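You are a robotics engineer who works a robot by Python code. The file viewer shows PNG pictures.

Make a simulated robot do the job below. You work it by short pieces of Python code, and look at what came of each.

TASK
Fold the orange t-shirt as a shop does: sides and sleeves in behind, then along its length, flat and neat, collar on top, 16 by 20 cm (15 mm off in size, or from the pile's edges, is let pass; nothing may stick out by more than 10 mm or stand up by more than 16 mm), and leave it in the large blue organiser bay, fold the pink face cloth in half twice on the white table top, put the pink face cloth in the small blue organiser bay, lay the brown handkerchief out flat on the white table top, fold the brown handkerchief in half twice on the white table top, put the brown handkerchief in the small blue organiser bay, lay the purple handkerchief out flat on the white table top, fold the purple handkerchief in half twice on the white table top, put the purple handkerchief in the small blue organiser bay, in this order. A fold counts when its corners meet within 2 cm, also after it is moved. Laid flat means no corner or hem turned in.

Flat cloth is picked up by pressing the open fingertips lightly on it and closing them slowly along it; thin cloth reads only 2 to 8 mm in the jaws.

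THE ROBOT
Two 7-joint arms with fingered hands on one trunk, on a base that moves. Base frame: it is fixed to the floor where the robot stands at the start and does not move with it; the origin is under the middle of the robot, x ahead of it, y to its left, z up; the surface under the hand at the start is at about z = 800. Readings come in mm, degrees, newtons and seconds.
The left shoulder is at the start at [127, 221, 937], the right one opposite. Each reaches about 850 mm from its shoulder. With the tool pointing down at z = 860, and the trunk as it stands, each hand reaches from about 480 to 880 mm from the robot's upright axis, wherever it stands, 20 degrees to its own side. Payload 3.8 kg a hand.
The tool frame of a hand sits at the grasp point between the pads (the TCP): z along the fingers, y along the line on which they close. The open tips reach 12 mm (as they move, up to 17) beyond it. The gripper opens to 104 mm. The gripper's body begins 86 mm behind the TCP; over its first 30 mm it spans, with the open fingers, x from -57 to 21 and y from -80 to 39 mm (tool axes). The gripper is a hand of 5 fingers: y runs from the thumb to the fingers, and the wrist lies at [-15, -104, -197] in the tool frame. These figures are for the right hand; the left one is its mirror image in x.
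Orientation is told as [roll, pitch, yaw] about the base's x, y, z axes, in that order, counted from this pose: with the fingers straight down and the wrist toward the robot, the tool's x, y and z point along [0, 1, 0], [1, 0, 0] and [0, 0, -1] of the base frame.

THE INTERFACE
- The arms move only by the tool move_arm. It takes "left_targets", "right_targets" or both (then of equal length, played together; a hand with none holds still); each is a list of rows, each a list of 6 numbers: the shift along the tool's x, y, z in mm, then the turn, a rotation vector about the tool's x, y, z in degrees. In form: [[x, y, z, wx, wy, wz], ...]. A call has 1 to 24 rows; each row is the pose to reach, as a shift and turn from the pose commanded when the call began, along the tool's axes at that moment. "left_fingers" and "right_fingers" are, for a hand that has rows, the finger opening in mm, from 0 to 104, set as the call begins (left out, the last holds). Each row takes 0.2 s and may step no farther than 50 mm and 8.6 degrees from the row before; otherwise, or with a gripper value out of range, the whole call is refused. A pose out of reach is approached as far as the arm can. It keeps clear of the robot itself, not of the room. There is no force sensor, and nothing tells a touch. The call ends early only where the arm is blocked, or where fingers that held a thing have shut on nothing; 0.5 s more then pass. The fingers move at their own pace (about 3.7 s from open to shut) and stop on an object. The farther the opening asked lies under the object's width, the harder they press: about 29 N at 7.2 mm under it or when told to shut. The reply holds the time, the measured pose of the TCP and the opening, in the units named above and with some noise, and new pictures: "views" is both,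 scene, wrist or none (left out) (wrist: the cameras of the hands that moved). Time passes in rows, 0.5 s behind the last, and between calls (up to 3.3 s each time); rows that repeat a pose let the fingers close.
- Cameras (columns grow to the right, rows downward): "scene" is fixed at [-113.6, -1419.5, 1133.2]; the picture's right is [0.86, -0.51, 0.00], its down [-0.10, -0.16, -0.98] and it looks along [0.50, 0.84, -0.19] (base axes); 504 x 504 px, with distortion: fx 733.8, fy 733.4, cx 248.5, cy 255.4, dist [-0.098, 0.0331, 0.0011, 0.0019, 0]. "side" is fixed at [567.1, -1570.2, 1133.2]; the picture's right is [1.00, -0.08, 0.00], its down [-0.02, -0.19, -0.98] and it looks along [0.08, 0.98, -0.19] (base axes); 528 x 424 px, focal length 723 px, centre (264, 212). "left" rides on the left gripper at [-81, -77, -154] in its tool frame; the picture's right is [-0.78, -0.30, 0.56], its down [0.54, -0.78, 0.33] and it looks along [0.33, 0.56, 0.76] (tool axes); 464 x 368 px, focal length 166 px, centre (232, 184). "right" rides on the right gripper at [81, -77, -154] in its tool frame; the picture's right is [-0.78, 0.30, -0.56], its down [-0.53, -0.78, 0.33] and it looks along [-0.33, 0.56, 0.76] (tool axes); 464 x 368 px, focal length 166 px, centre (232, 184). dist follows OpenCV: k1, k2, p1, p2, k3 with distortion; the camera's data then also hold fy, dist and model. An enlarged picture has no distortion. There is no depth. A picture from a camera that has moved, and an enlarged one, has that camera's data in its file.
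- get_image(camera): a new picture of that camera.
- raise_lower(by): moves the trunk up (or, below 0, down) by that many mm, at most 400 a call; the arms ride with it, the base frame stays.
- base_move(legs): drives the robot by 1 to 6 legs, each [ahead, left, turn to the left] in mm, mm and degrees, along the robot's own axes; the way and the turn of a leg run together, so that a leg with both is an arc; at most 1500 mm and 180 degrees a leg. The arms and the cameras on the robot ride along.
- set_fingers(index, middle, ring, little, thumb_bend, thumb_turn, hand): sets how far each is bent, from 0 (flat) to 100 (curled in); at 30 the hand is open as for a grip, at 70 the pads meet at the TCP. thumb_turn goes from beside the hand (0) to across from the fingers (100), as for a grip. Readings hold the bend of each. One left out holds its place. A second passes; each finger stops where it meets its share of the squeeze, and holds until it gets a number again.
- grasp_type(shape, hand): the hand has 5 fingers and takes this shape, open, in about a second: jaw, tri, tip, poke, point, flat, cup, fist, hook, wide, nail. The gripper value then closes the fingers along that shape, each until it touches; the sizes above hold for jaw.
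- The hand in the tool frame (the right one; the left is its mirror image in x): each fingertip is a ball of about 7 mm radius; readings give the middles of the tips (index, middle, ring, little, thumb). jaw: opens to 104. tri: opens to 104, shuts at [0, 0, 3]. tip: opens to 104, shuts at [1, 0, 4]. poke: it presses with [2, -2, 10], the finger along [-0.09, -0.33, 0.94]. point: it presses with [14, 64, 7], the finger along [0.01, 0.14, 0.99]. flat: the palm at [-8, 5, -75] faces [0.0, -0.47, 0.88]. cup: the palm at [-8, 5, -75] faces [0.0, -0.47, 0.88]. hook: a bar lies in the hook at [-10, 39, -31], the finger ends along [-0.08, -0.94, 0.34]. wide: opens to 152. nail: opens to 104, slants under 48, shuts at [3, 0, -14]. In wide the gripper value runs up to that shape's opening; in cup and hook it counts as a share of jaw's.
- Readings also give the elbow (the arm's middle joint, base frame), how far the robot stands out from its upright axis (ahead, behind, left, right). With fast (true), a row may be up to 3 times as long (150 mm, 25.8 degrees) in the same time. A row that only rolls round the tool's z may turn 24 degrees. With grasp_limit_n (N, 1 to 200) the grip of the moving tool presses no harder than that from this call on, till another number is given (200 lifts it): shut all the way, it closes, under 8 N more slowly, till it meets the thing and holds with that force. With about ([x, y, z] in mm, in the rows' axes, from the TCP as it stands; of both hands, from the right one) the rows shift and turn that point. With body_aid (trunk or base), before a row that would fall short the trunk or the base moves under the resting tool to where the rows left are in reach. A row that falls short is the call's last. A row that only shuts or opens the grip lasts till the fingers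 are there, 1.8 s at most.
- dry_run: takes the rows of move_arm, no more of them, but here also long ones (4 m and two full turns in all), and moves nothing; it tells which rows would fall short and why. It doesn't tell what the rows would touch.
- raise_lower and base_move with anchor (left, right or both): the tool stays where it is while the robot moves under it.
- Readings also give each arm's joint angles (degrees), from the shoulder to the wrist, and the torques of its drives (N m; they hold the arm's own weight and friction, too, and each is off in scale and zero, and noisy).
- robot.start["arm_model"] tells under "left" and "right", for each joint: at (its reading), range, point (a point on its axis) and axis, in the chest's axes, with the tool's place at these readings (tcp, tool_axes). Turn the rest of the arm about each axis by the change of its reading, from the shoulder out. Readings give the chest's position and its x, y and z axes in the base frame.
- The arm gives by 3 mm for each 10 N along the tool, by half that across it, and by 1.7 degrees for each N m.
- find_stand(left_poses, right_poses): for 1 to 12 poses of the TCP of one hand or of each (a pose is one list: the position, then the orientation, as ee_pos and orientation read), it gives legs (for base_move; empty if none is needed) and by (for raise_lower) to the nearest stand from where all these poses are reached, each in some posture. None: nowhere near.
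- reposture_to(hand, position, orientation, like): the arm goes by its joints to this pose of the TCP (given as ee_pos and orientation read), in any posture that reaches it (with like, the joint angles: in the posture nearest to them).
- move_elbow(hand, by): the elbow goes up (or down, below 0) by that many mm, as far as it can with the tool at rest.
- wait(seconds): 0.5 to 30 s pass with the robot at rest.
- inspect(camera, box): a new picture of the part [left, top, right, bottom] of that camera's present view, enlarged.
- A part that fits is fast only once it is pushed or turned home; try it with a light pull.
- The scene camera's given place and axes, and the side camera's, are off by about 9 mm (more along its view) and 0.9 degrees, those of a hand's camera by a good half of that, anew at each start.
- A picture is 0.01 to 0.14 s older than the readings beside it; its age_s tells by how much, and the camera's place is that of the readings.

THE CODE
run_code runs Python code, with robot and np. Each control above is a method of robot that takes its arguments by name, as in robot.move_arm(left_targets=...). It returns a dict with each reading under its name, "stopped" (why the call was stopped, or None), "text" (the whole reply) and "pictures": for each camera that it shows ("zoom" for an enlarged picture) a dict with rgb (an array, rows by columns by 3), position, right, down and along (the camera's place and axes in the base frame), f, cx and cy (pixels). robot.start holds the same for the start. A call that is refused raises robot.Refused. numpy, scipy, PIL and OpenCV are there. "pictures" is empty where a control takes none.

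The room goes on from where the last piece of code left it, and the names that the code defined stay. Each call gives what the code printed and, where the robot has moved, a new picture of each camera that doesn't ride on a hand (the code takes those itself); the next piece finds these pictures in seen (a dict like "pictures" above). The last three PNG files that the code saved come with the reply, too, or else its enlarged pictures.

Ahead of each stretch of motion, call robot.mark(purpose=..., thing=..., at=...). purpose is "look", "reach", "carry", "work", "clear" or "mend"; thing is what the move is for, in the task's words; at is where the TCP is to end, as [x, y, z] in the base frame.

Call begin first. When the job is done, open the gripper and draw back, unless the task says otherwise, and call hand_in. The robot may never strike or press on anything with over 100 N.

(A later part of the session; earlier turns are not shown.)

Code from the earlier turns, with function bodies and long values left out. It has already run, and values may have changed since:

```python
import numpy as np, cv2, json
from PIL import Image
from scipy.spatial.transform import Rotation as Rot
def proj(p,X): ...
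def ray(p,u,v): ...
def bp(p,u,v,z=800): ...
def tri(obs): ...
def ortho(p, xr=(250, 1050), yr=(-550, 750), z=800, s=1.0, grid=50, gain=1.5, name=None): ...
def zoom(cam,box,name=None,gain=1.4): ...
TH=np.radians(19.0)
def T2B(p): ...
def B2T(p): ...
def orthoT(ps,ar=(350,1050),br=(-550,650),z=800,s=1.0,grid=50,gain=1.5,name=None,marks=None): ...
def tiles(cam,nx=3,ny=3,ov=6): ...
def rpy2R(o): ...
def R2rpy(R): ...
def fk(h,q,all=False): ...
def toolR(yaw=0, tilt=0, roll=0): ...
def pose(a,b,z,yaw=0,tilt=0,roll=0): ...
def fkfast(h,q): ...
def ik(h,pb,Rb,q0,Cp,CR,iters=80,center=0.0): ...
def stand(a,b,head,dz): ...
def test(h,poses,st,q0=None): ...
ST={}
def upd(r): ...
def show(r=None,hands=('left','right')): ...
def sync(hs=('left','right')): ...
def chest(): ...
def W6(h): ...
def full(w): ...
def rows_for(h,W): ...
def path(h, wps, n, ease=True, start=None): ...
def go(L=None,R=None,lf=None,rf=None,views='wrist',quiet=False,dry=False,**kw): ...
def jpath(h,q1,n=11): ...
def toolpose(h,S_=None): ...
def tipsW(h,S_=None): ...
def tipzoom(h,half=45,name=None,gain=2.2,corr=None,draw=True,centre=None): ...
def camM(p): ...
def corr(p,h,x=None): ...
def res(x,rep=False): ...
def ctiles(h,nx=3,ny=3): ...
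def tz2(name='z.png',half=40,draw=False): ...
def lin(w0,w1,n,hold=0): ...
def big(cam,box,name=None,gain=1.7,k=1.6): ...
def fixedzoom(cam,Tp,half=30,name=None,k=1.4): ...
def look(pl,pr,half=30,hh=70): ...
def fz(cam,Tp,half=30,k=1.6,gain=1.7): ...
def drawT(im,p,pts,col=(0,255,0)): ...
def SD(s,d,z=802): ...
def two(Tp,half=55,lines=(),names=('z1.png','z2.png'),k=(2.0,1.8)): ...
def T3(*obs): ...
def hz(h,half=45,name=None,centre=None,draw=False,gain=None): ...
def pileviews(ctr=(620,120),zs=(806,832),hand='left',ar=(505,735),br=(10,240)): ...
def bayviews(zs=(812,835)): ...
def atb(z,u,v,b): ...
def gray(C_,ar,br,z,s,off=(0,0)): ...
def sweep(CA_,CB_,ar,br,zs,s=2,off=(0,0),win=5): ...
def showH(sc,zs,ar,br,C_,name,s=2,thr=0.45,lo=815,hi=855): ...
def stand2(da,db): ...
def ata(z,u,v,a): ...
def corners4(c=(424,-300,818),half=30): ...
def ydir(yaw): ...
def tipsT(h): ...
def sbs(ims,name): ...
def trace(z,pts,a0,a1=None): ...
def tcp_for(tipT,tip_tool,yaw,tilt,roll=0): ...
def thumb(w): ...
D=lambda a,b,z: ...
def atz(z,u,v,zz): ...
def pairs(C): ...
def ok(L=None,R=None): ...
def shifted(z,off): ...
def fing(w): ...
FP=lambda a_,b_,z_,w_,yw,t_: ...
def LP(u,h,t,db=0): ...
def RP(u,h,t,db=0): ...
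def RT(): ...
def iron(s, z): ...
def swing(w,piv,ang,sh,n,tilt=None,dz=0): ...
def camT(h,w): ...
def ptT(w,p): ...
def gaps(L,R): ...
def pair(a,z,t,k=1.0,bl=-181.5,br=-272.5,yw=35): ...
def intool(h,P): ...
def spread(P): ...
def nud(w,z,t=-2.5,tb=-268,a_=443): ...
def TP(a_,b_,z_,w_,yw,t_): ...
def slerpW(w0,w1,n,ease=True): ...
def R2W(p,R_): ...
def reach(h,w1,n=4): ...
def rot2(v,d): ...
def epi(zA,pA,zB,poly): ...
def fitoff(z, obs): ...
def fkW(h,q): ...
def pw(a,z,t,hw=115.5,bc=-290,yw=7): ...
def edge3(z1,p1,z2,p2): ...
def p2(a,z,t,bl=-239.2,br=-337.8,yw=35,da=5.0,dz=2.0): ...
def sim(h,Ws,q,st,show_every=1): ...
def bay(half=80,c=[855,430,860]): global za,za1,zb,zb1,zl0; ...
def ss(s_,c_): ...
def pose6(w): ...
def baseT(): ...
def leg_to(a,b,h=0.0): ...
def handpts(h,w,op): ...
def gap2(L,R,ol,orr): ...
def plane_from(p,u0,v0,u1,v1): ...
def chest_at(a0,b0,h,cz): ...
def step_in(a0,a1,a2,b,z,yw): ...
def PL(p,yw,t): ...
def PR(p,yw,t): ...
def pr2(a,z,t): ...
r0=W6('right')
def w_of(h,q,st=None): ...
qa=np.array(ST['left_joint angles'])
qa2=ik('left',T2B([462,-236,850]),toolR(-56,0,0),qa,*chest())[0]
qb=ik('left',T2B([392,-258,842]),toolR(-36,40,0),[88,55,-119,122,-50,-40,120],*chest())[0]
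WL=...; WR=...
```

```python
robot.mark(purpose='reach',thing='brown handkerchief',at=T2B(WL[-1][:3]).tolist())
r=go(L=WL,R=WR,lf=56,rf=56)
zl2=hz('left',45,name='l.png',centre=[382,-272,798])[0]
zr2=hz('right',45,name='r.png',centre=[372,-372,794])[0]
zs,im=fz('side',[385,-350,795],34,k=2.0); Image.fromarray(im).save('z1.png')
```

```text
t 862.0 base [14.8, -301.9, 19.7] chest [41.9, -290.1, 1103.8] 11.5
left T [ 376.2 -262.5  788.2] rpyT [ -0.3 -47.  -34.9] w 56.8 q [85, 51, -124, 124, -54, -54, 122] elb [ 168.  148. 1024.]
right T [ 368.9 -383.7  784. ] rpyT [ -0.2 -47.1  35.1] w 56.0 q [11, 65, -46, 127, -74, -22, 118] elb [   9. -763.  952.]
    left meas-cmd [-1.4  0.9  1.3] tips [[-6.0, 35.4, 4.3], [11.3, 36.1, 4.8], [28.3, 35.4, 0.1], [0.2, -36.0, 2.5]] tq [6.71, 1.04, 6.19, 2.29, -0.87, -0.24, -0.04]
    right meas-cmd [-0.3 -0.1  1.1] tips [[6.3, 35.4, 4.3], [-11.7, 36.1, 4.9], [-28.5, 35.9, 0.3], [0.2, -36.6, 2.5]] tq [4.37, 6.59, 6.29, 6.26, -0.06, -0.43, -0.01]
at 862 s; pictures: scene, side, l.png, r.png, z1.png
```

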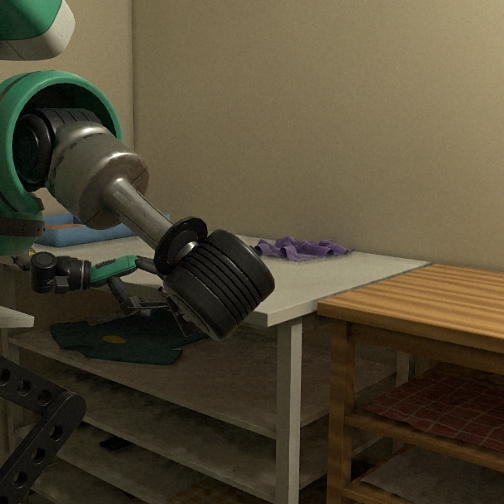

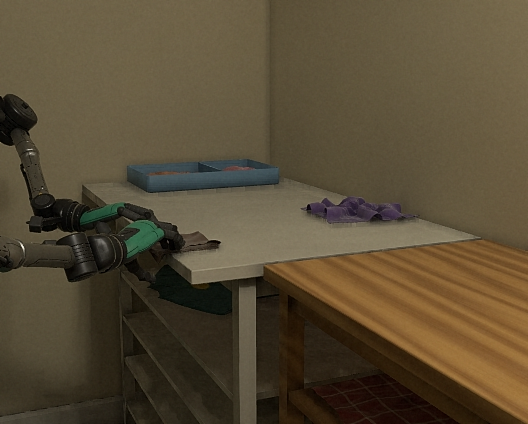

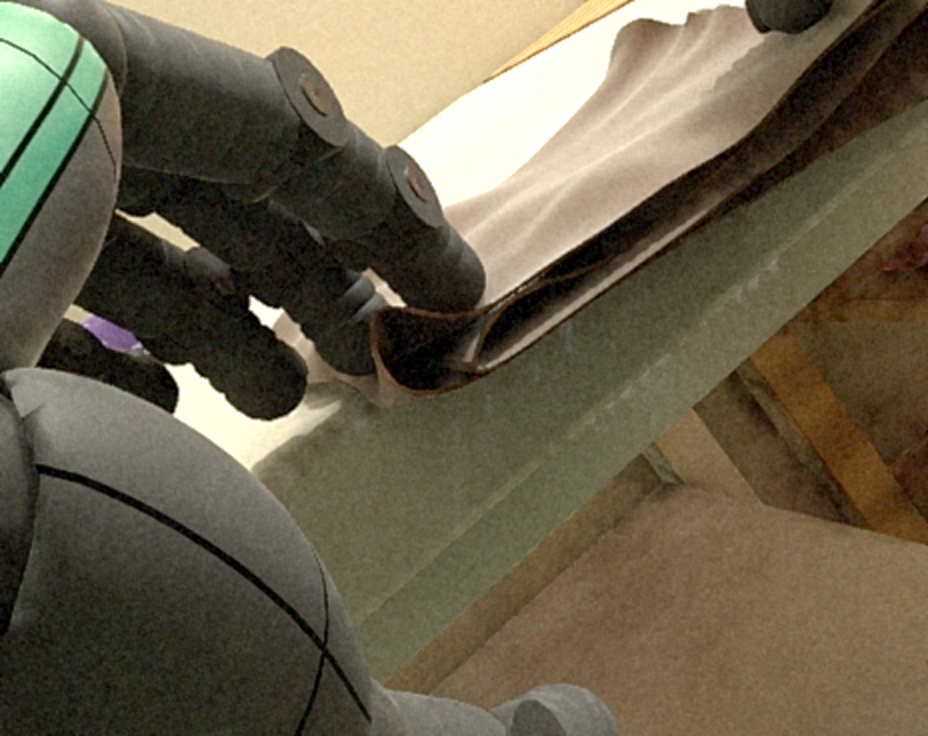

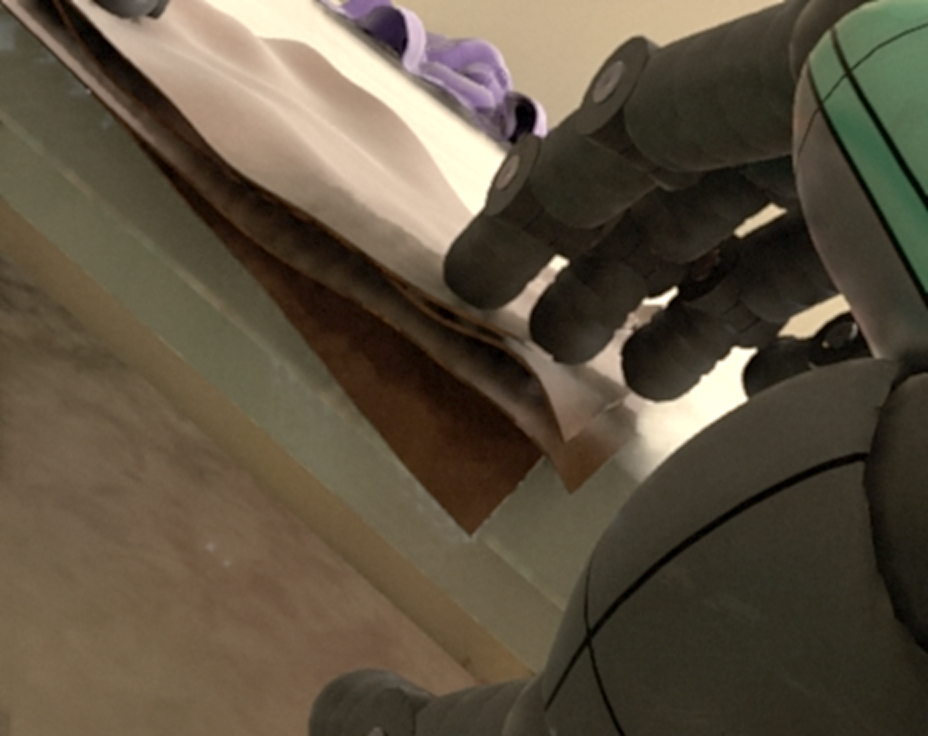

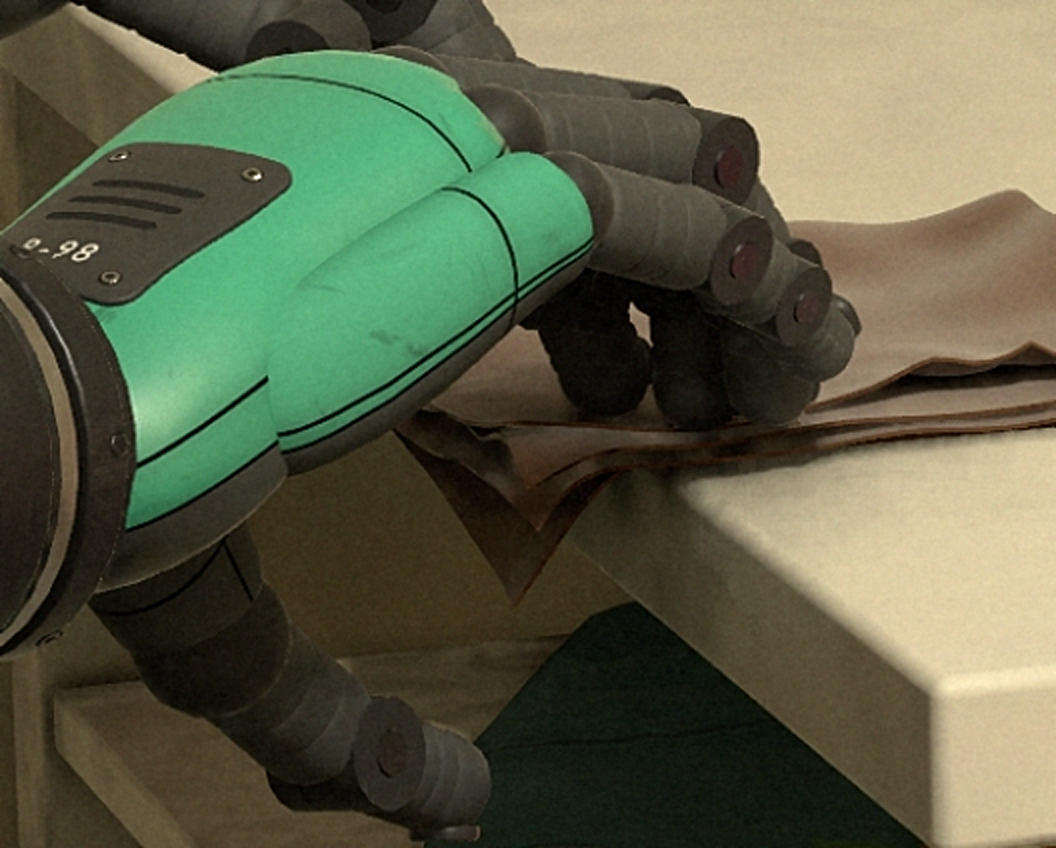

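```python
def TF(at,bf,zf,o,yw,t):
    # thumb's a, finger's b and z
    w=FP(0,bf,zf,o,yw,t); w[0]+=at-ptT(w,thumb(o))[0]; return w
WL=np.array([FP(400,-279,814,56,-35,48),TF(370,-281,816.5,56,-35,50),TF(380,-282.5,816.5,56,-35,51.5),TF(384.5,-283,816,56,-35,52)])
WR=np.array([FP(391.5,-368,810,56,35,48),TF(362,-367.5,812.5,56,35,50),TF(372,-366.5,812.5,56,35,51.5),TF(376.5,-366,812,56,35,52)])
print(ok(WL,WR),gap2(WL,WR,56,56))
r=go(L=WL,R=WR,quiet=True)
ops=[52,46,40,34,29,26,26]
WL=np.array([TF(384.5,-283,816,o,-35,52) for o in ops]); WR=np.array([TF(376.5,-366-(56-o)/30,812,o,35,52) for o in ops])
r=go(L=WL,R=WR,lf=26,rf=26)
zl2=hz('left',36,name='l.png',centre=[385,-274,800])[0]
zr2=hz('right',36,name='r.png',centre=[375,-374,795])[0]
zs,im=fz('side',[385,-360,795],28,k=2.0); Image.fromarray(im).save('z1.png')
```

```text
(True, 'every row is in reach\nleft fingertips at the last pose, as now bent (base frame): [[487.0, -136.0, 816.0], [491.0, -120.0, 816.0], [493.0, -103.0, 818.0], [489.') [79, 77, 74, 73]
t 865.2 base [14.8, -301.9, 19.7] chest [42.0, -290.1, 1104.7] 11.5
left T [ 391.5 -273.7  803. ] rpyT [  0.  -52.  -35.1] w 24.6 q [84, 49, -122, 122, -59, -56, 126] elb [ 176.  139. 1019.]
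right T [ 385.  -376.1  798.7] rpyT [ -0.3 -52.2  35.2] w 18.9 q [11, 61, -44, 124, -84, -22, 126] elb [  10. -753.  937.]
    left meas-cmd [-1.1  0.2  0.8] tips [[-6.4, 20.8, 3.8], [10.9, 20.4, 3.9], [28.3, 20.2, -0.1], [-0.7, -21.4, 3.0]] tq [7.25, 0.83, 7.55, 1.94, -1.25, -0.47, 0.08]
    right meas-cmd [ 0.  -0.   0.5] tips [[6.1, 13.7, 4.4], [-10.5, 16.2, 3.2], [-28.4, 12.0, -0.3], [0.0, -14.4, 2.0]] tq [5.36, 5.14, 7.07, 7.11, -0.38, -0.67, 0.1]
at 865 s; pictures: scene, side, l.png, r.png, z1.png
```

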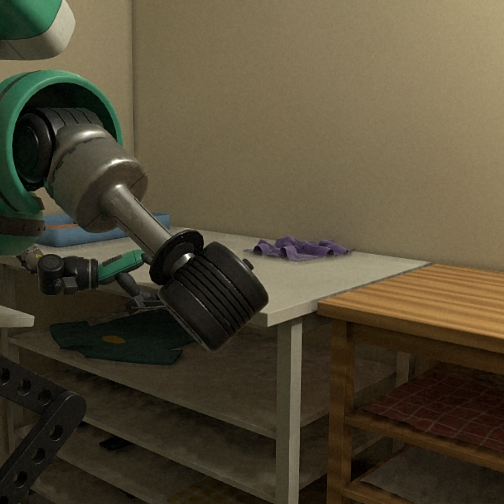

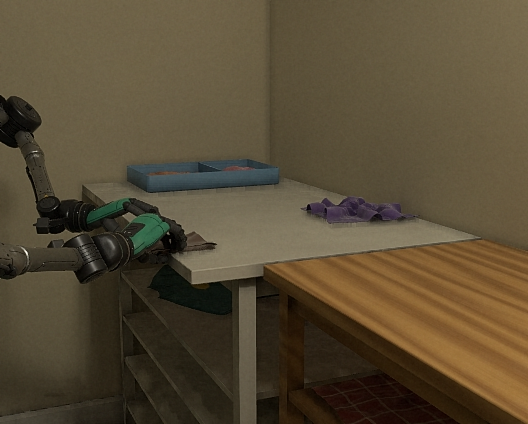

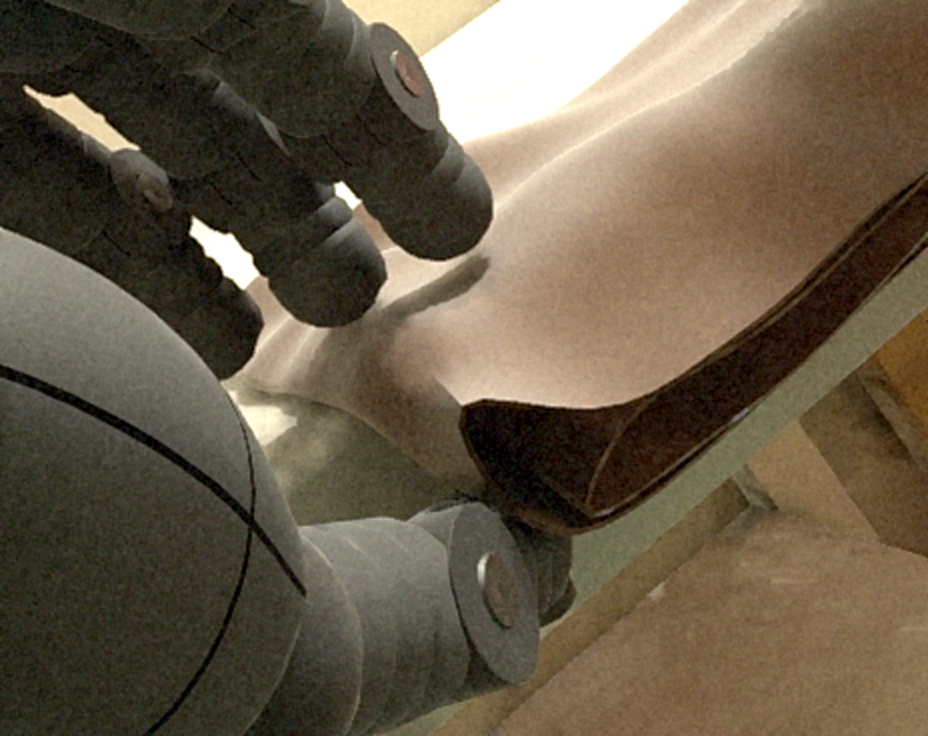

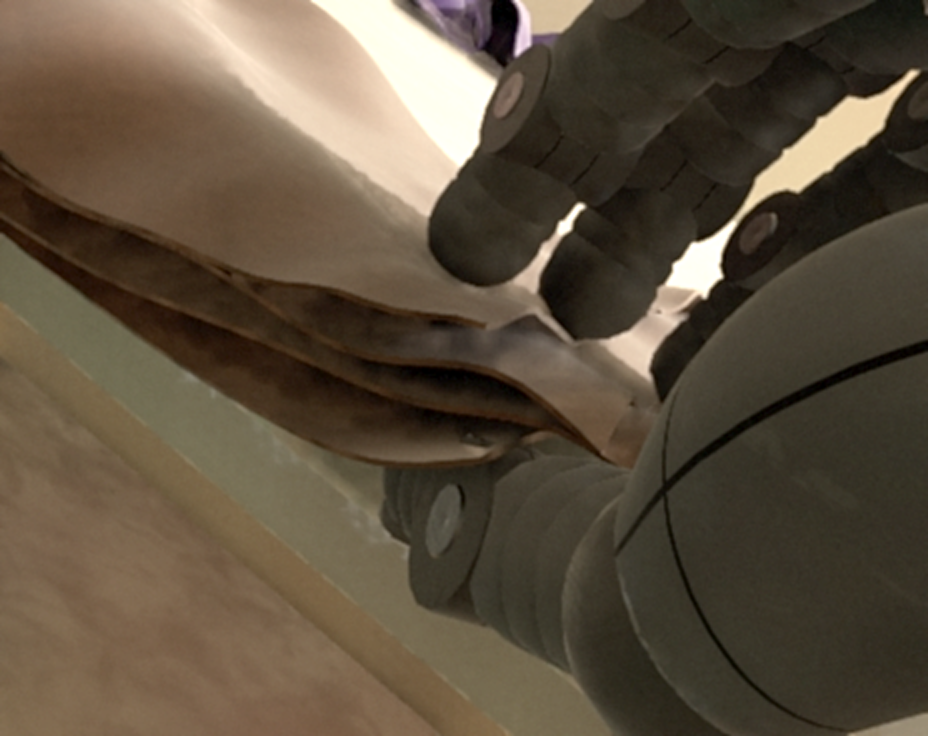

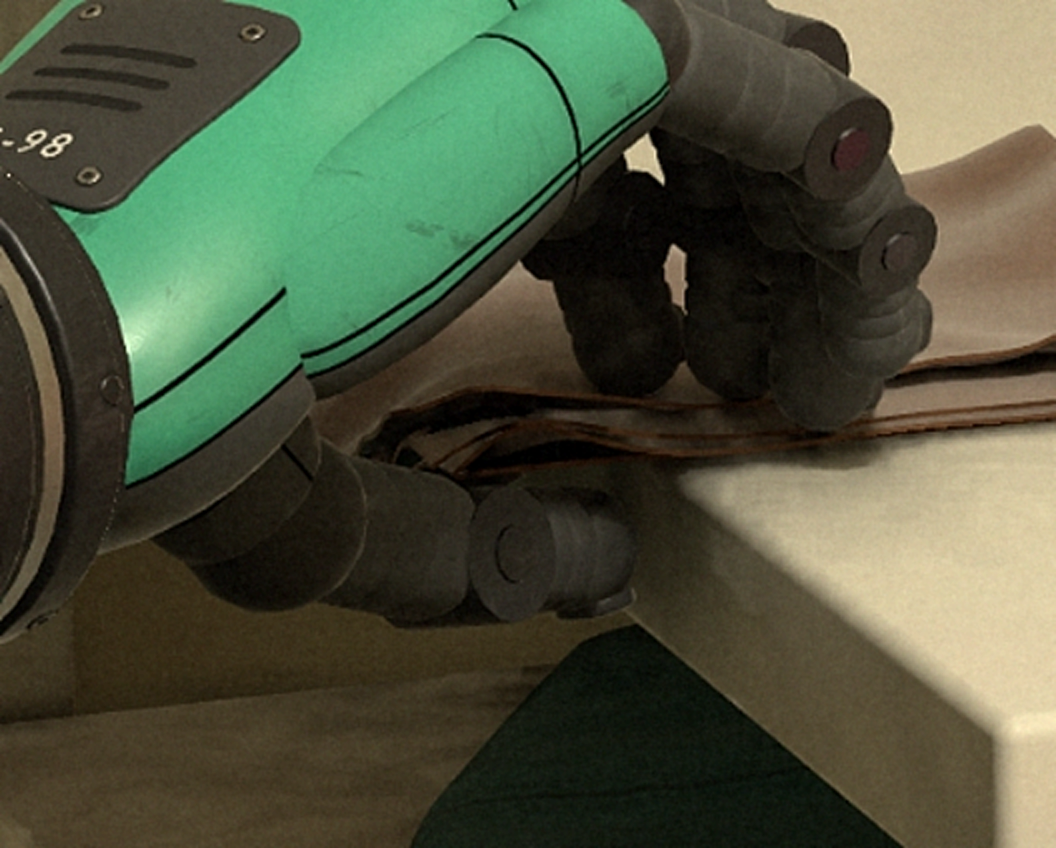

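```python
l0=W6('left'); r0=W6('right')
l1=TP(383.5,-276.5,806,3,-35,52); r1=TP(376.5,-376.5,801,3,35,52); print(l1.round(1),r1.round(1))
ts=[0.3,0.58,0.82,1,1,1,1]
WL=np.array([l0+(l1-l0)*t for t in ts]); WR=np.array([r0+(r1-r0)*t for t in ts])
r=go(L=WL,R=WR,lf=0,rf=0,grasp_limit_n=7)
zl2=hz('left',36,name='l.png',centre=[386,-278,812])[0]
zr2=hz('right',36,name='r.png',centre=[378,-372,808])[0]
zs,im=fz('side',[385,-360,805],28,k=2.0); Image.fromarray(im).save('z1.png')
```

```text
[ 385.8 -278.5  815.3  -35.    52.     0. ] [ 379.2 -375.   810.3   35.    52.     0. ]
t 866.8 base [14.8, -301.9, 19.7] chest [42.0, -290.1, 1104.7] 11.5
left T [ 384.9 -278.4  815.7] rpyT [  0.  -52.1 -35.1] w 0.0 q [85, 50, -122, 124, -57, -56, 123] elb [ 176.  141. 1022.]
right T [ 379.1 -375.   810. ] rpyT [ -0.2 -52.2  35.2] w 11.0 q [11, 63, -44, 127, -80, -23, 123] elb [   9. -758.  944.]
    left meas-cmd [-0.9  0.1  0.4] tips [[-6.0, 4.2, 5.2], [11.6, 2.7, 4.6], [28.4, 0.4, -0.7], [1.9, -8.9, 3.9]] tq [6.35, 0.88, 7.03, 2.13, -1.04, -0.43, 0.01]
    right meas-cmd [-0.1 -0.1 -0.3] tips [[6.0, 8.8, 3.2], [-11.0, 10.2, 3.2], [-27.2, 7.3, 0.0], [0.6, -7.7, 0.8]] tq [5.8, 4.97, 7.06, 7.34, -0.38, -0.61, 0.11]
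at 867 s; pictures: scene, side, l.png, r.png, z1.png
```

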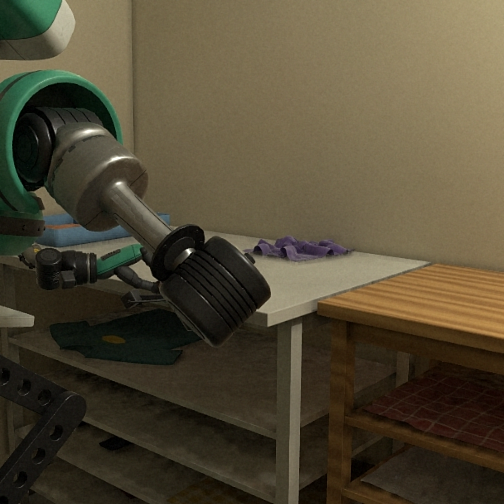

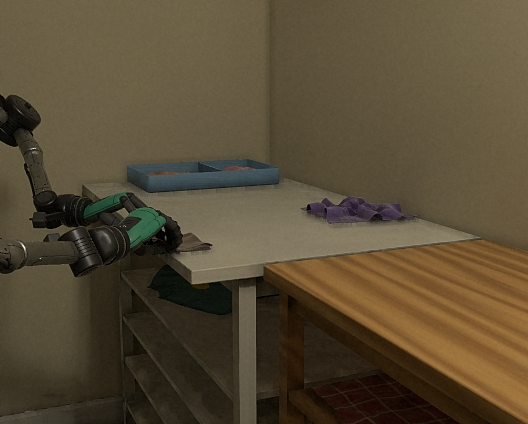

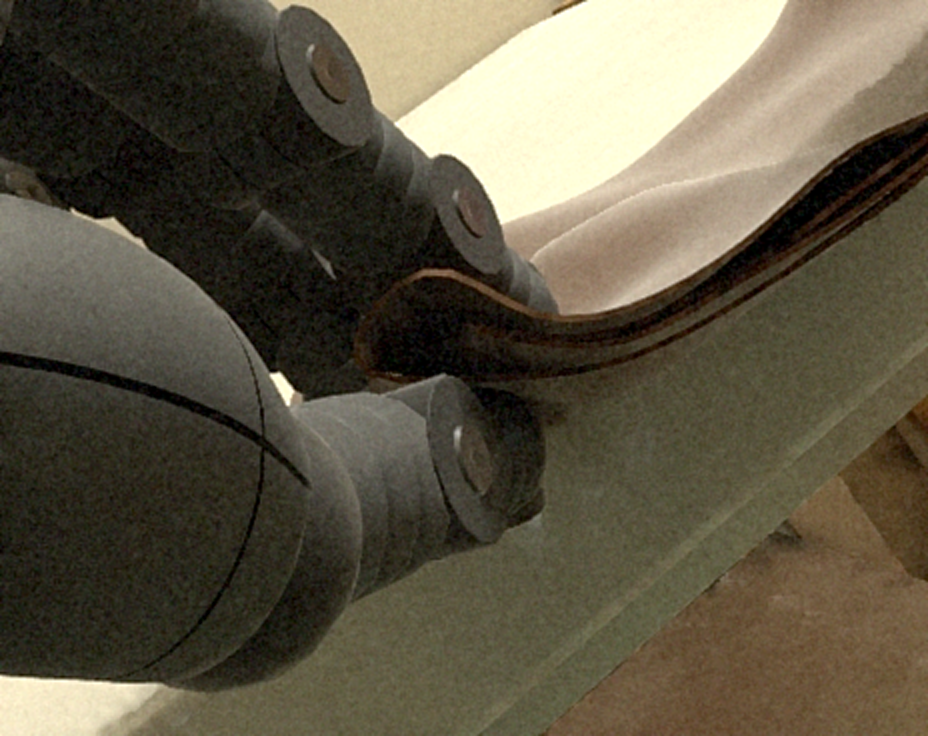

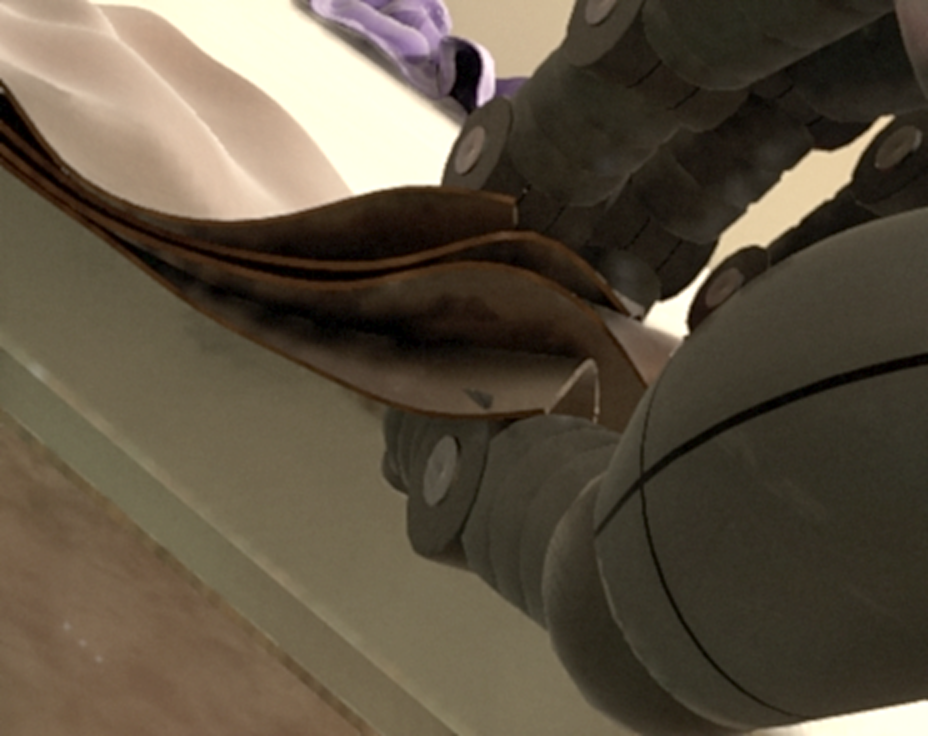

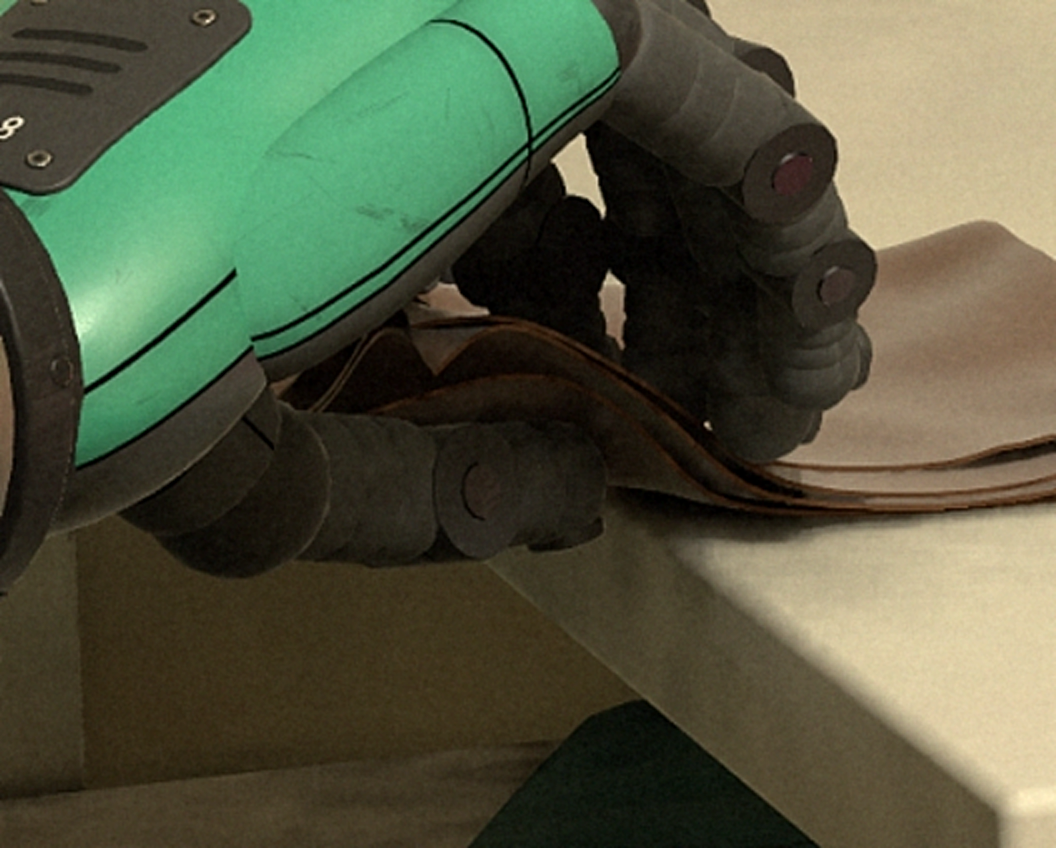

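```python
pinL=[1.5,-2.0,4.3]; pinR=[-0.5,0.9,2.0]
pl0=ptT(W6('left'),pinL); pr0=ptT(W6('right'),pinR); print(pl0.round(1),pr0.round(1),(pl0-pr0).round(1))
dT=np.array([8.0,pl0[1]-pr0[1]-1.0,3.5]); bc=(pl0[1]+pr0[1])/2
ws=[pr2(389,838,50),pr2(412,880,46),pr2(452,916,41),pr2(490,945,38)]
WL=path('left',[w[0] for w in ws],13); WR=path('right',[w[1] for w in ws],13)
print(ok(WL,WR),gap2(WL,WR,5,5))
robot.mark(purpose='carry',thing='brown handkerchief',at=T2B(WL[-1][:3]).tolist())
r=go(L=WL,R=WR)
zl2=hz('left',100,name='l.png',centre=[495,-315,905])[0]
zr2=hz('right',100,name='r.png',centre=[490,-340,905])[0]
zs,im=fz('side',[495,-330,890],55,k=2.0); Image.fromarray(im).save('z1.png')
```

```text
[ 388.5 -278.5  811.1] [ 381.2 -374.2  809.8] [ 7.3 95.7  1.3]
(True, 'every row is in reach\nleft fingertips at the last pose, as now bent (base frame): [[560.0, -112.0, 950.0], [562.0, -94.0, 950.0], [563.0, -77.0, 952.0], [561.0,') [75, 75, 75, 74, 74, 74, 74, 74, 73, 73, 73, 73, 73]
t 870.0 base [14.8, -301.9, 19.7] chest [42.1, -290.0, 1104.8] 11.5
left T [ 491.3 -279.6  952.2] rpyT [  0.3 -38.  -35. ] w 0.0 q [118, 46, -118, 120, 2, -33, 101] elb [ 195.  130. 1148.]
right T [ 484.1 -374.   944.8] rpyT [ -0.1 -38.2  35.5] w 5.8 q [72, 66, -69, 124, 25, -26, 54] elb [ 122. -762. 1035.]
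    left meas-cmd [-0.9  0.   0.8] tips [[-6.0, 3.8, 4.4], [11.4, 3.2, 4.1], [28.4, 0.4, -0.7], [1.9, -8.9, 3.9]] tq [8.81, -0.17, 10.01, -0.45, -1.02, -0.29, 0.03]
    right meas-cmd [-0.   0.4  0.5] tips [[6.0, 6.8, 3.5], [-11.3, 8.8, 2.6], [-27.4, 4.6, 1.1], [0.8, -8.4, 1.6]] tq [9.12, 3.81, 10.56, 2.37, -0.57, 0.67, 0.09]
at 870 s; pictures: scene, side, l.png, r.png, z1.png
```

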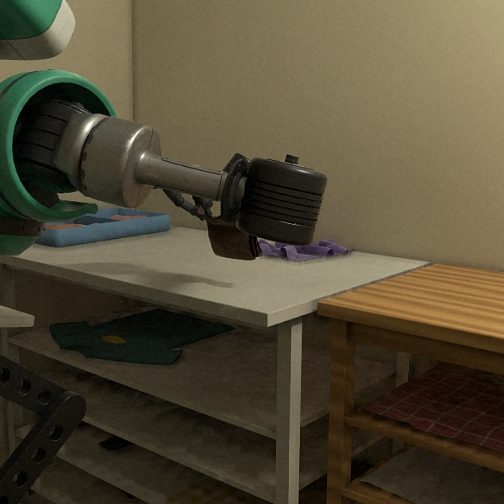

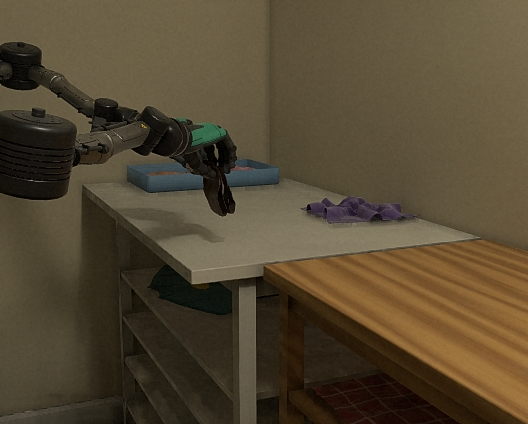

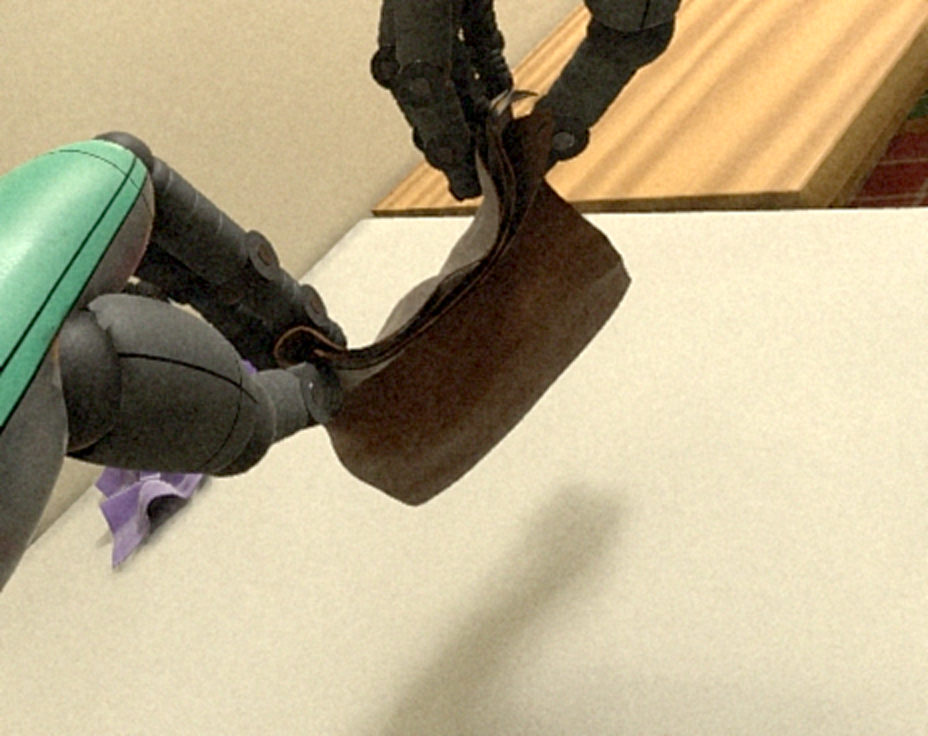

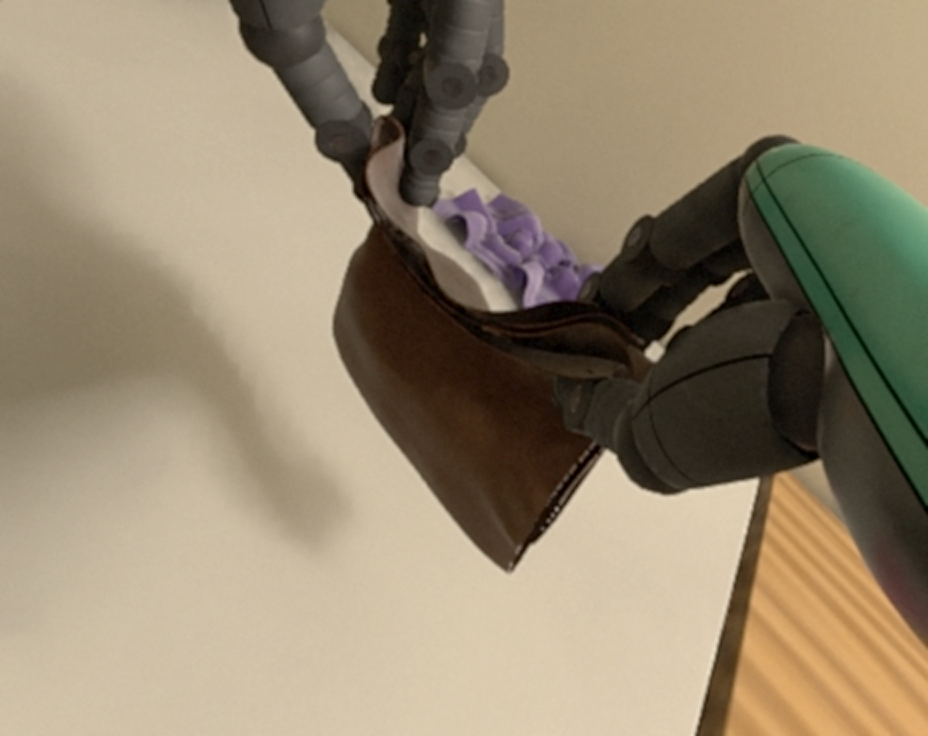

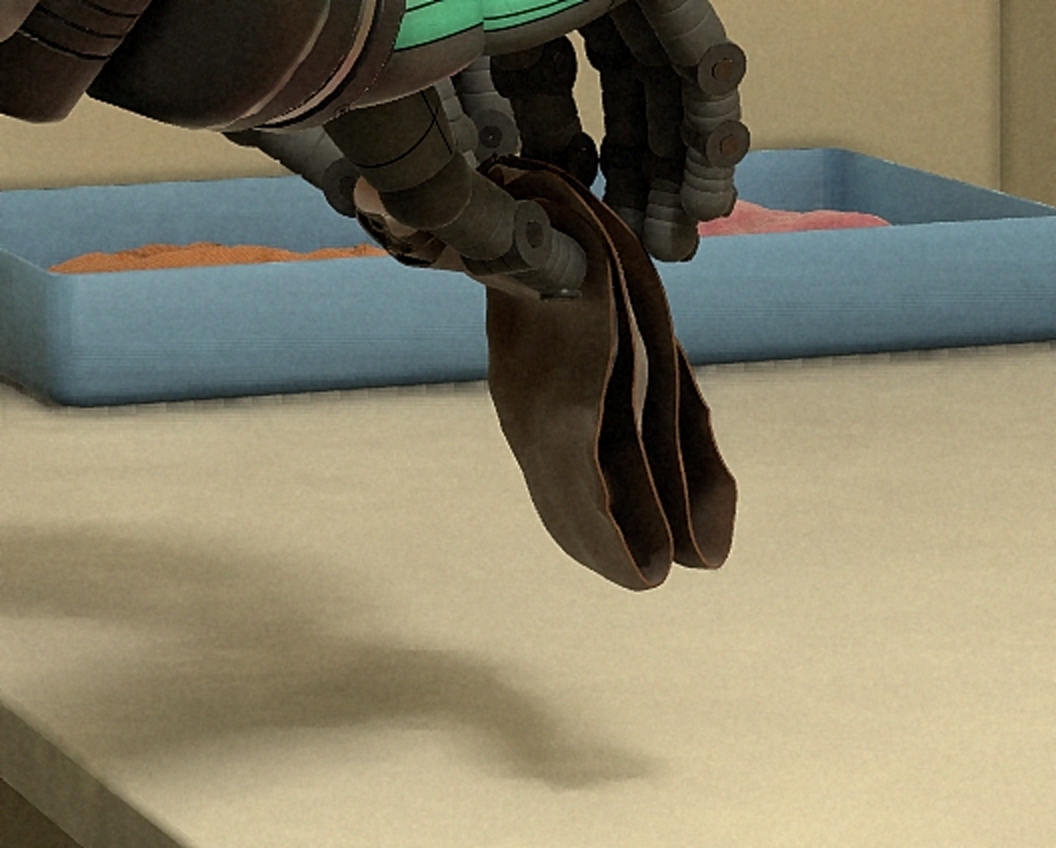

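```python
def restand(w,s_from,s_to):
    w=full(w).copy(); d=w[:2]-np.array(s_from[:2]); ang=np.radians(s_to[2]-s_from[2]); c,s=np.cos(ang),np.sin(ang)
    w[:2]=np.array(s_to[:2])+[c*d[0]-s*d[1],s*d[0]+c*d[1]]; w[3]+=s_to[2]-s_from[2]; return w
def bayp(a,z,t,bl=425,sep=98.6,yl=-5,yr=55,da=9.3):
    return PL([a+da/2,bl,z+1.8],yl,t),PR([a-da/2,bl-sep,z-1.8],yr,t)
SF=(135,5,20)
cl,cr=[restand(w,SF,baseT()) for w in bayp(880,985,38)]; print(cl.round(1),cr.round(1))
WL=path('left',[cl],16); WR=path('right',[cr],16)
print([round(float(np.linalg.norm(ptT(l,pinL)-ptT(r_,pinR)-[11,3,3.6])),1) for l,r_ in zip(WL,WR)])
print(ok(WL,WR),gap2(WL,WR,5,5))
ql=sim('left',WL,ST['left_joint angles'],stand2(0,0),20); qr=sim('right',WR,ST['right_joint angles'],stand2(0,0),20)
stF=chest_at(*SF,1104.8); lay=[bayp(880,985,38),bayp(880,930,38),bayp(850,900,36),bayp(822,872,30),bayp(810,858,22),bayp(808,858,10)]
sim('left',[w[0] for w in lay],ql,stF); sim('right',[w[1] for w in lay],qr,stF); print(gap2([w[0] for w in lay],[w[1] for w in lay],30,30))
```

```text
[ 760.4 -142.6  991.4  -24.3   38.     0. ] [ 718.8 -232.4  984.2   35.7   38.     0. ]
[91.5, 91.3, 91.0, 90.8, 90.6, 90.5, 90.4, 90.4, 90.4, 90.6, 90.8, 91.1, 91.4, 91.6, 91.9, 92.1]
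(True, 'every row is in reach\nleft fingertips at the last pose, as now bent (base frame): [[769.0, 106.0, 991.0], [770.0, 123.0, 991.0], [767.0, 141.0, 992.0], [762.0, ') [73, 73, 73, 74, 74, 74, 75, 75, 76, 77, 78, 79, 79, 80, 81, 81]
[ 502. -275.  953.  -35.   38.    0.] err 0 0 [ 118.   46. -118.  118.    2.  -31.  102.] elb [ 195.  129. 1148.] wr [ 343. -146. 1044.]
[ 760. -143.  991.  -24.   38.    0.] err 0 0 [ 113.   20. -126.   42.   13.   10.  106.] elb [ 261.   14. 1136.] wr [ 581.  -45. 1083.]
[ 493. -369.  946.   35.   38.    0.] err 0 0 [ 73.  64. -69. 122.  26. -27.  53.] elb [ 130. -757. 1032.] wr [ 334. -499. 1037.]
[ 719. -232.  984.   36.   38.    0.] err 0 0 [ 99.  11. -90.  46.  87. -13.   1.] elb [ 279. -532. 1085.] wr [ 562. -363. 1075.]
[883. 424. 991.  -5.  38.   0.] err 0 0 [ 113.   19. -126.   41.   13.   10.  107.] elb [ 361.  402. 1135.] wr [ 682.  456. 1082.]
[883. 424. 936.  -5.  38.   0.] err 0 0 [ 103.   20. -116.   38.   11.    9.   97.] elb [ 364.  402. 1094.] wr [ 682.  456. 1027.]
[854. 424. 906.  -5.  36.   0.] err 0 0 [ 103.   28. -113.   52.   11.    4.   94.] elb [ 338.  434. 1092.] wr [ 655.  456. 1005.]
[826. 424. 879.  -5.  30.   0.] err 0 0 [ 108.   29. -125.   59.   13.    2.   99.] elb [ 331.  441. 1113.] wr [639. 455. 997.]
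[815. 423. 865.  -5.  22.   0.] err 0 0 [ 116.   22. -144.   57.   20.    8.  109.] elb [ 349.  415. 1146.] wr [ 646.  453. 1008.]
[814. 423. 864.  -5.  10.   0.] err 0 0 [ 114.   15. -144.   43.  -18.   24.  150.] elb [ 370.  388. 1137.] wr [ 678.  450. 1040.]
[874. 325. 984.  55.  38.   0.] err 0 0 [ 99.  10. -89.  45.  88. -14.  -0.] elb [ 556. -102. 1085.] wr [ 769.  150. 1075.]
[874. 325. 929.  55.  38.   0.] err 0 0 [ 93.   9. -87.  42.  92. -10.  -9.] elb [ 551.  -95. 1054.] wr [ 769.  150. 1020.]
[844. 325. 899.  55.  36.   0.] err 0 0 [ 91.  13. -90.  53.  55. -11.  30.] elb [ 555. -115. 1044.] wr [741. 152. 997.]
[816. 325. 871.  55.  30.   0.] err 0 0 [ 89.  13. -88.  58.  51. -18.  32.] elb [ 554. -119. 1036.] wr [720. 162. 990.]
[804. 325. 858.  55.  22.   0.] err 0 0 [ 93.  10. -94.  55.  65. -24.  24.] elb [ 554. -104. 1054.] wr [ 718.  177. 1001.]
[802. 326. 858.  55.  10.   0.] err 0 0 [ 96.   1. -93.  39.  85. -37.   5.] elb [ 539.  -57. 1069.] wr [ 736.  205. 1034.]
[74, 74, 74, 72, 67, 60]
at 870 s; pictures: scene, side
```

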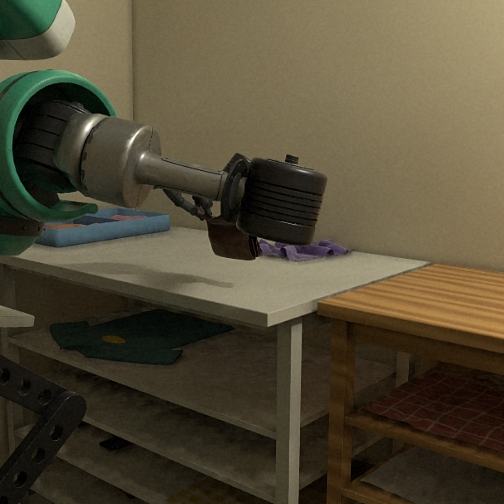

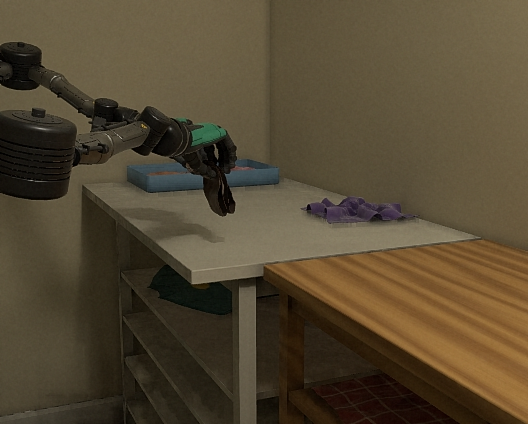

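```python
SF=(124,8,20)
cl,cr=[restand(w,SF,baseT()) for w in bayp(875,985,38)]
WL=path('left',[cl],14); WR=path('right',[cr],14); o=ok(WL,WR); print(o)
def arc_to(a,b,h):
    x,y,th=leg_to(a,b,h); t=np.radians(th); k=1 if abs(t)<1e-4 else (t/2)/np.sin(t/2); c,s=np.cos(-t/2),np.sin(-t/2)
    return [float(k*(c*x-s*y)),float(k*(s*x+c*y)),float(th)]
print(arc_to(*SF))
if o[0]:
    robot.mark(purpose='carry',thing='brown handkerchief',at=T2B([878,424,990]).tolist())
    r=go(L=WL,R=WR)
    zl2=hz('left',100,name='l.png',centre=[745,-180,950])[0]
    zr2=hz('right',100,name='r.png',centre=[740,-195,950])[0]
    zs,im=fz('side',[745,-190,940],55,k=2.0); Image.fromarray(im).save('z1.png')
```

```text
(True, 'every row is in reach\nleft fingertips at the last pose, as now bent (base frame): [[775.0, 103.0, 992.0], [776.0, 120.0, 991.0], [773.0, 137.0, 992.0], [767.0, ')
[259.7197551659337, 257.2090049501557, 19.3]
t 873.8 base [14.8, -301.9, 19.7] chest [42.4, -290.0, 1103.6] 11.6
left T [ 763.7 -147.2  991.9] rpyT [  0.2 -38.1 -24.5] w 0.0 q [113, 18, -128, 41, 17, 10, 104] elb [ 264.    7. 1136.]
right T [ 723.2 -236.9  984.1] rpyT [ -0.  -38.3  35.5] w 5.8 q [99, 11, -88, 45, 90, -14, -2] elb [ 280. -531. 1083.]
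    left meas-cmd [-1.4  0.2  0.5] tips [[-6.0, 3.8, 4.4], [11.4, 3.2, 4.1], [28.4, 0.4, -0.7], [1.9, -8.9, 3.9]] tq [13.55, 0.77, 5.93, -3.78, 0.13, -0.5, -0.08]
    right meas-cmd [-0.3  0.3 -0.1] tips [[6.7, 8.6, 3.8], [-11.2, 7.6, 2.9], [-27.4, 4.6, 1.1], [0.8, -8.4, 1.6]] tq [16.62, 1.33, 8.46, -0.37, 0.2, 1.14, 0.01]
at 874 s; pictures: scene, side, l.png, r.png, z1.png
```

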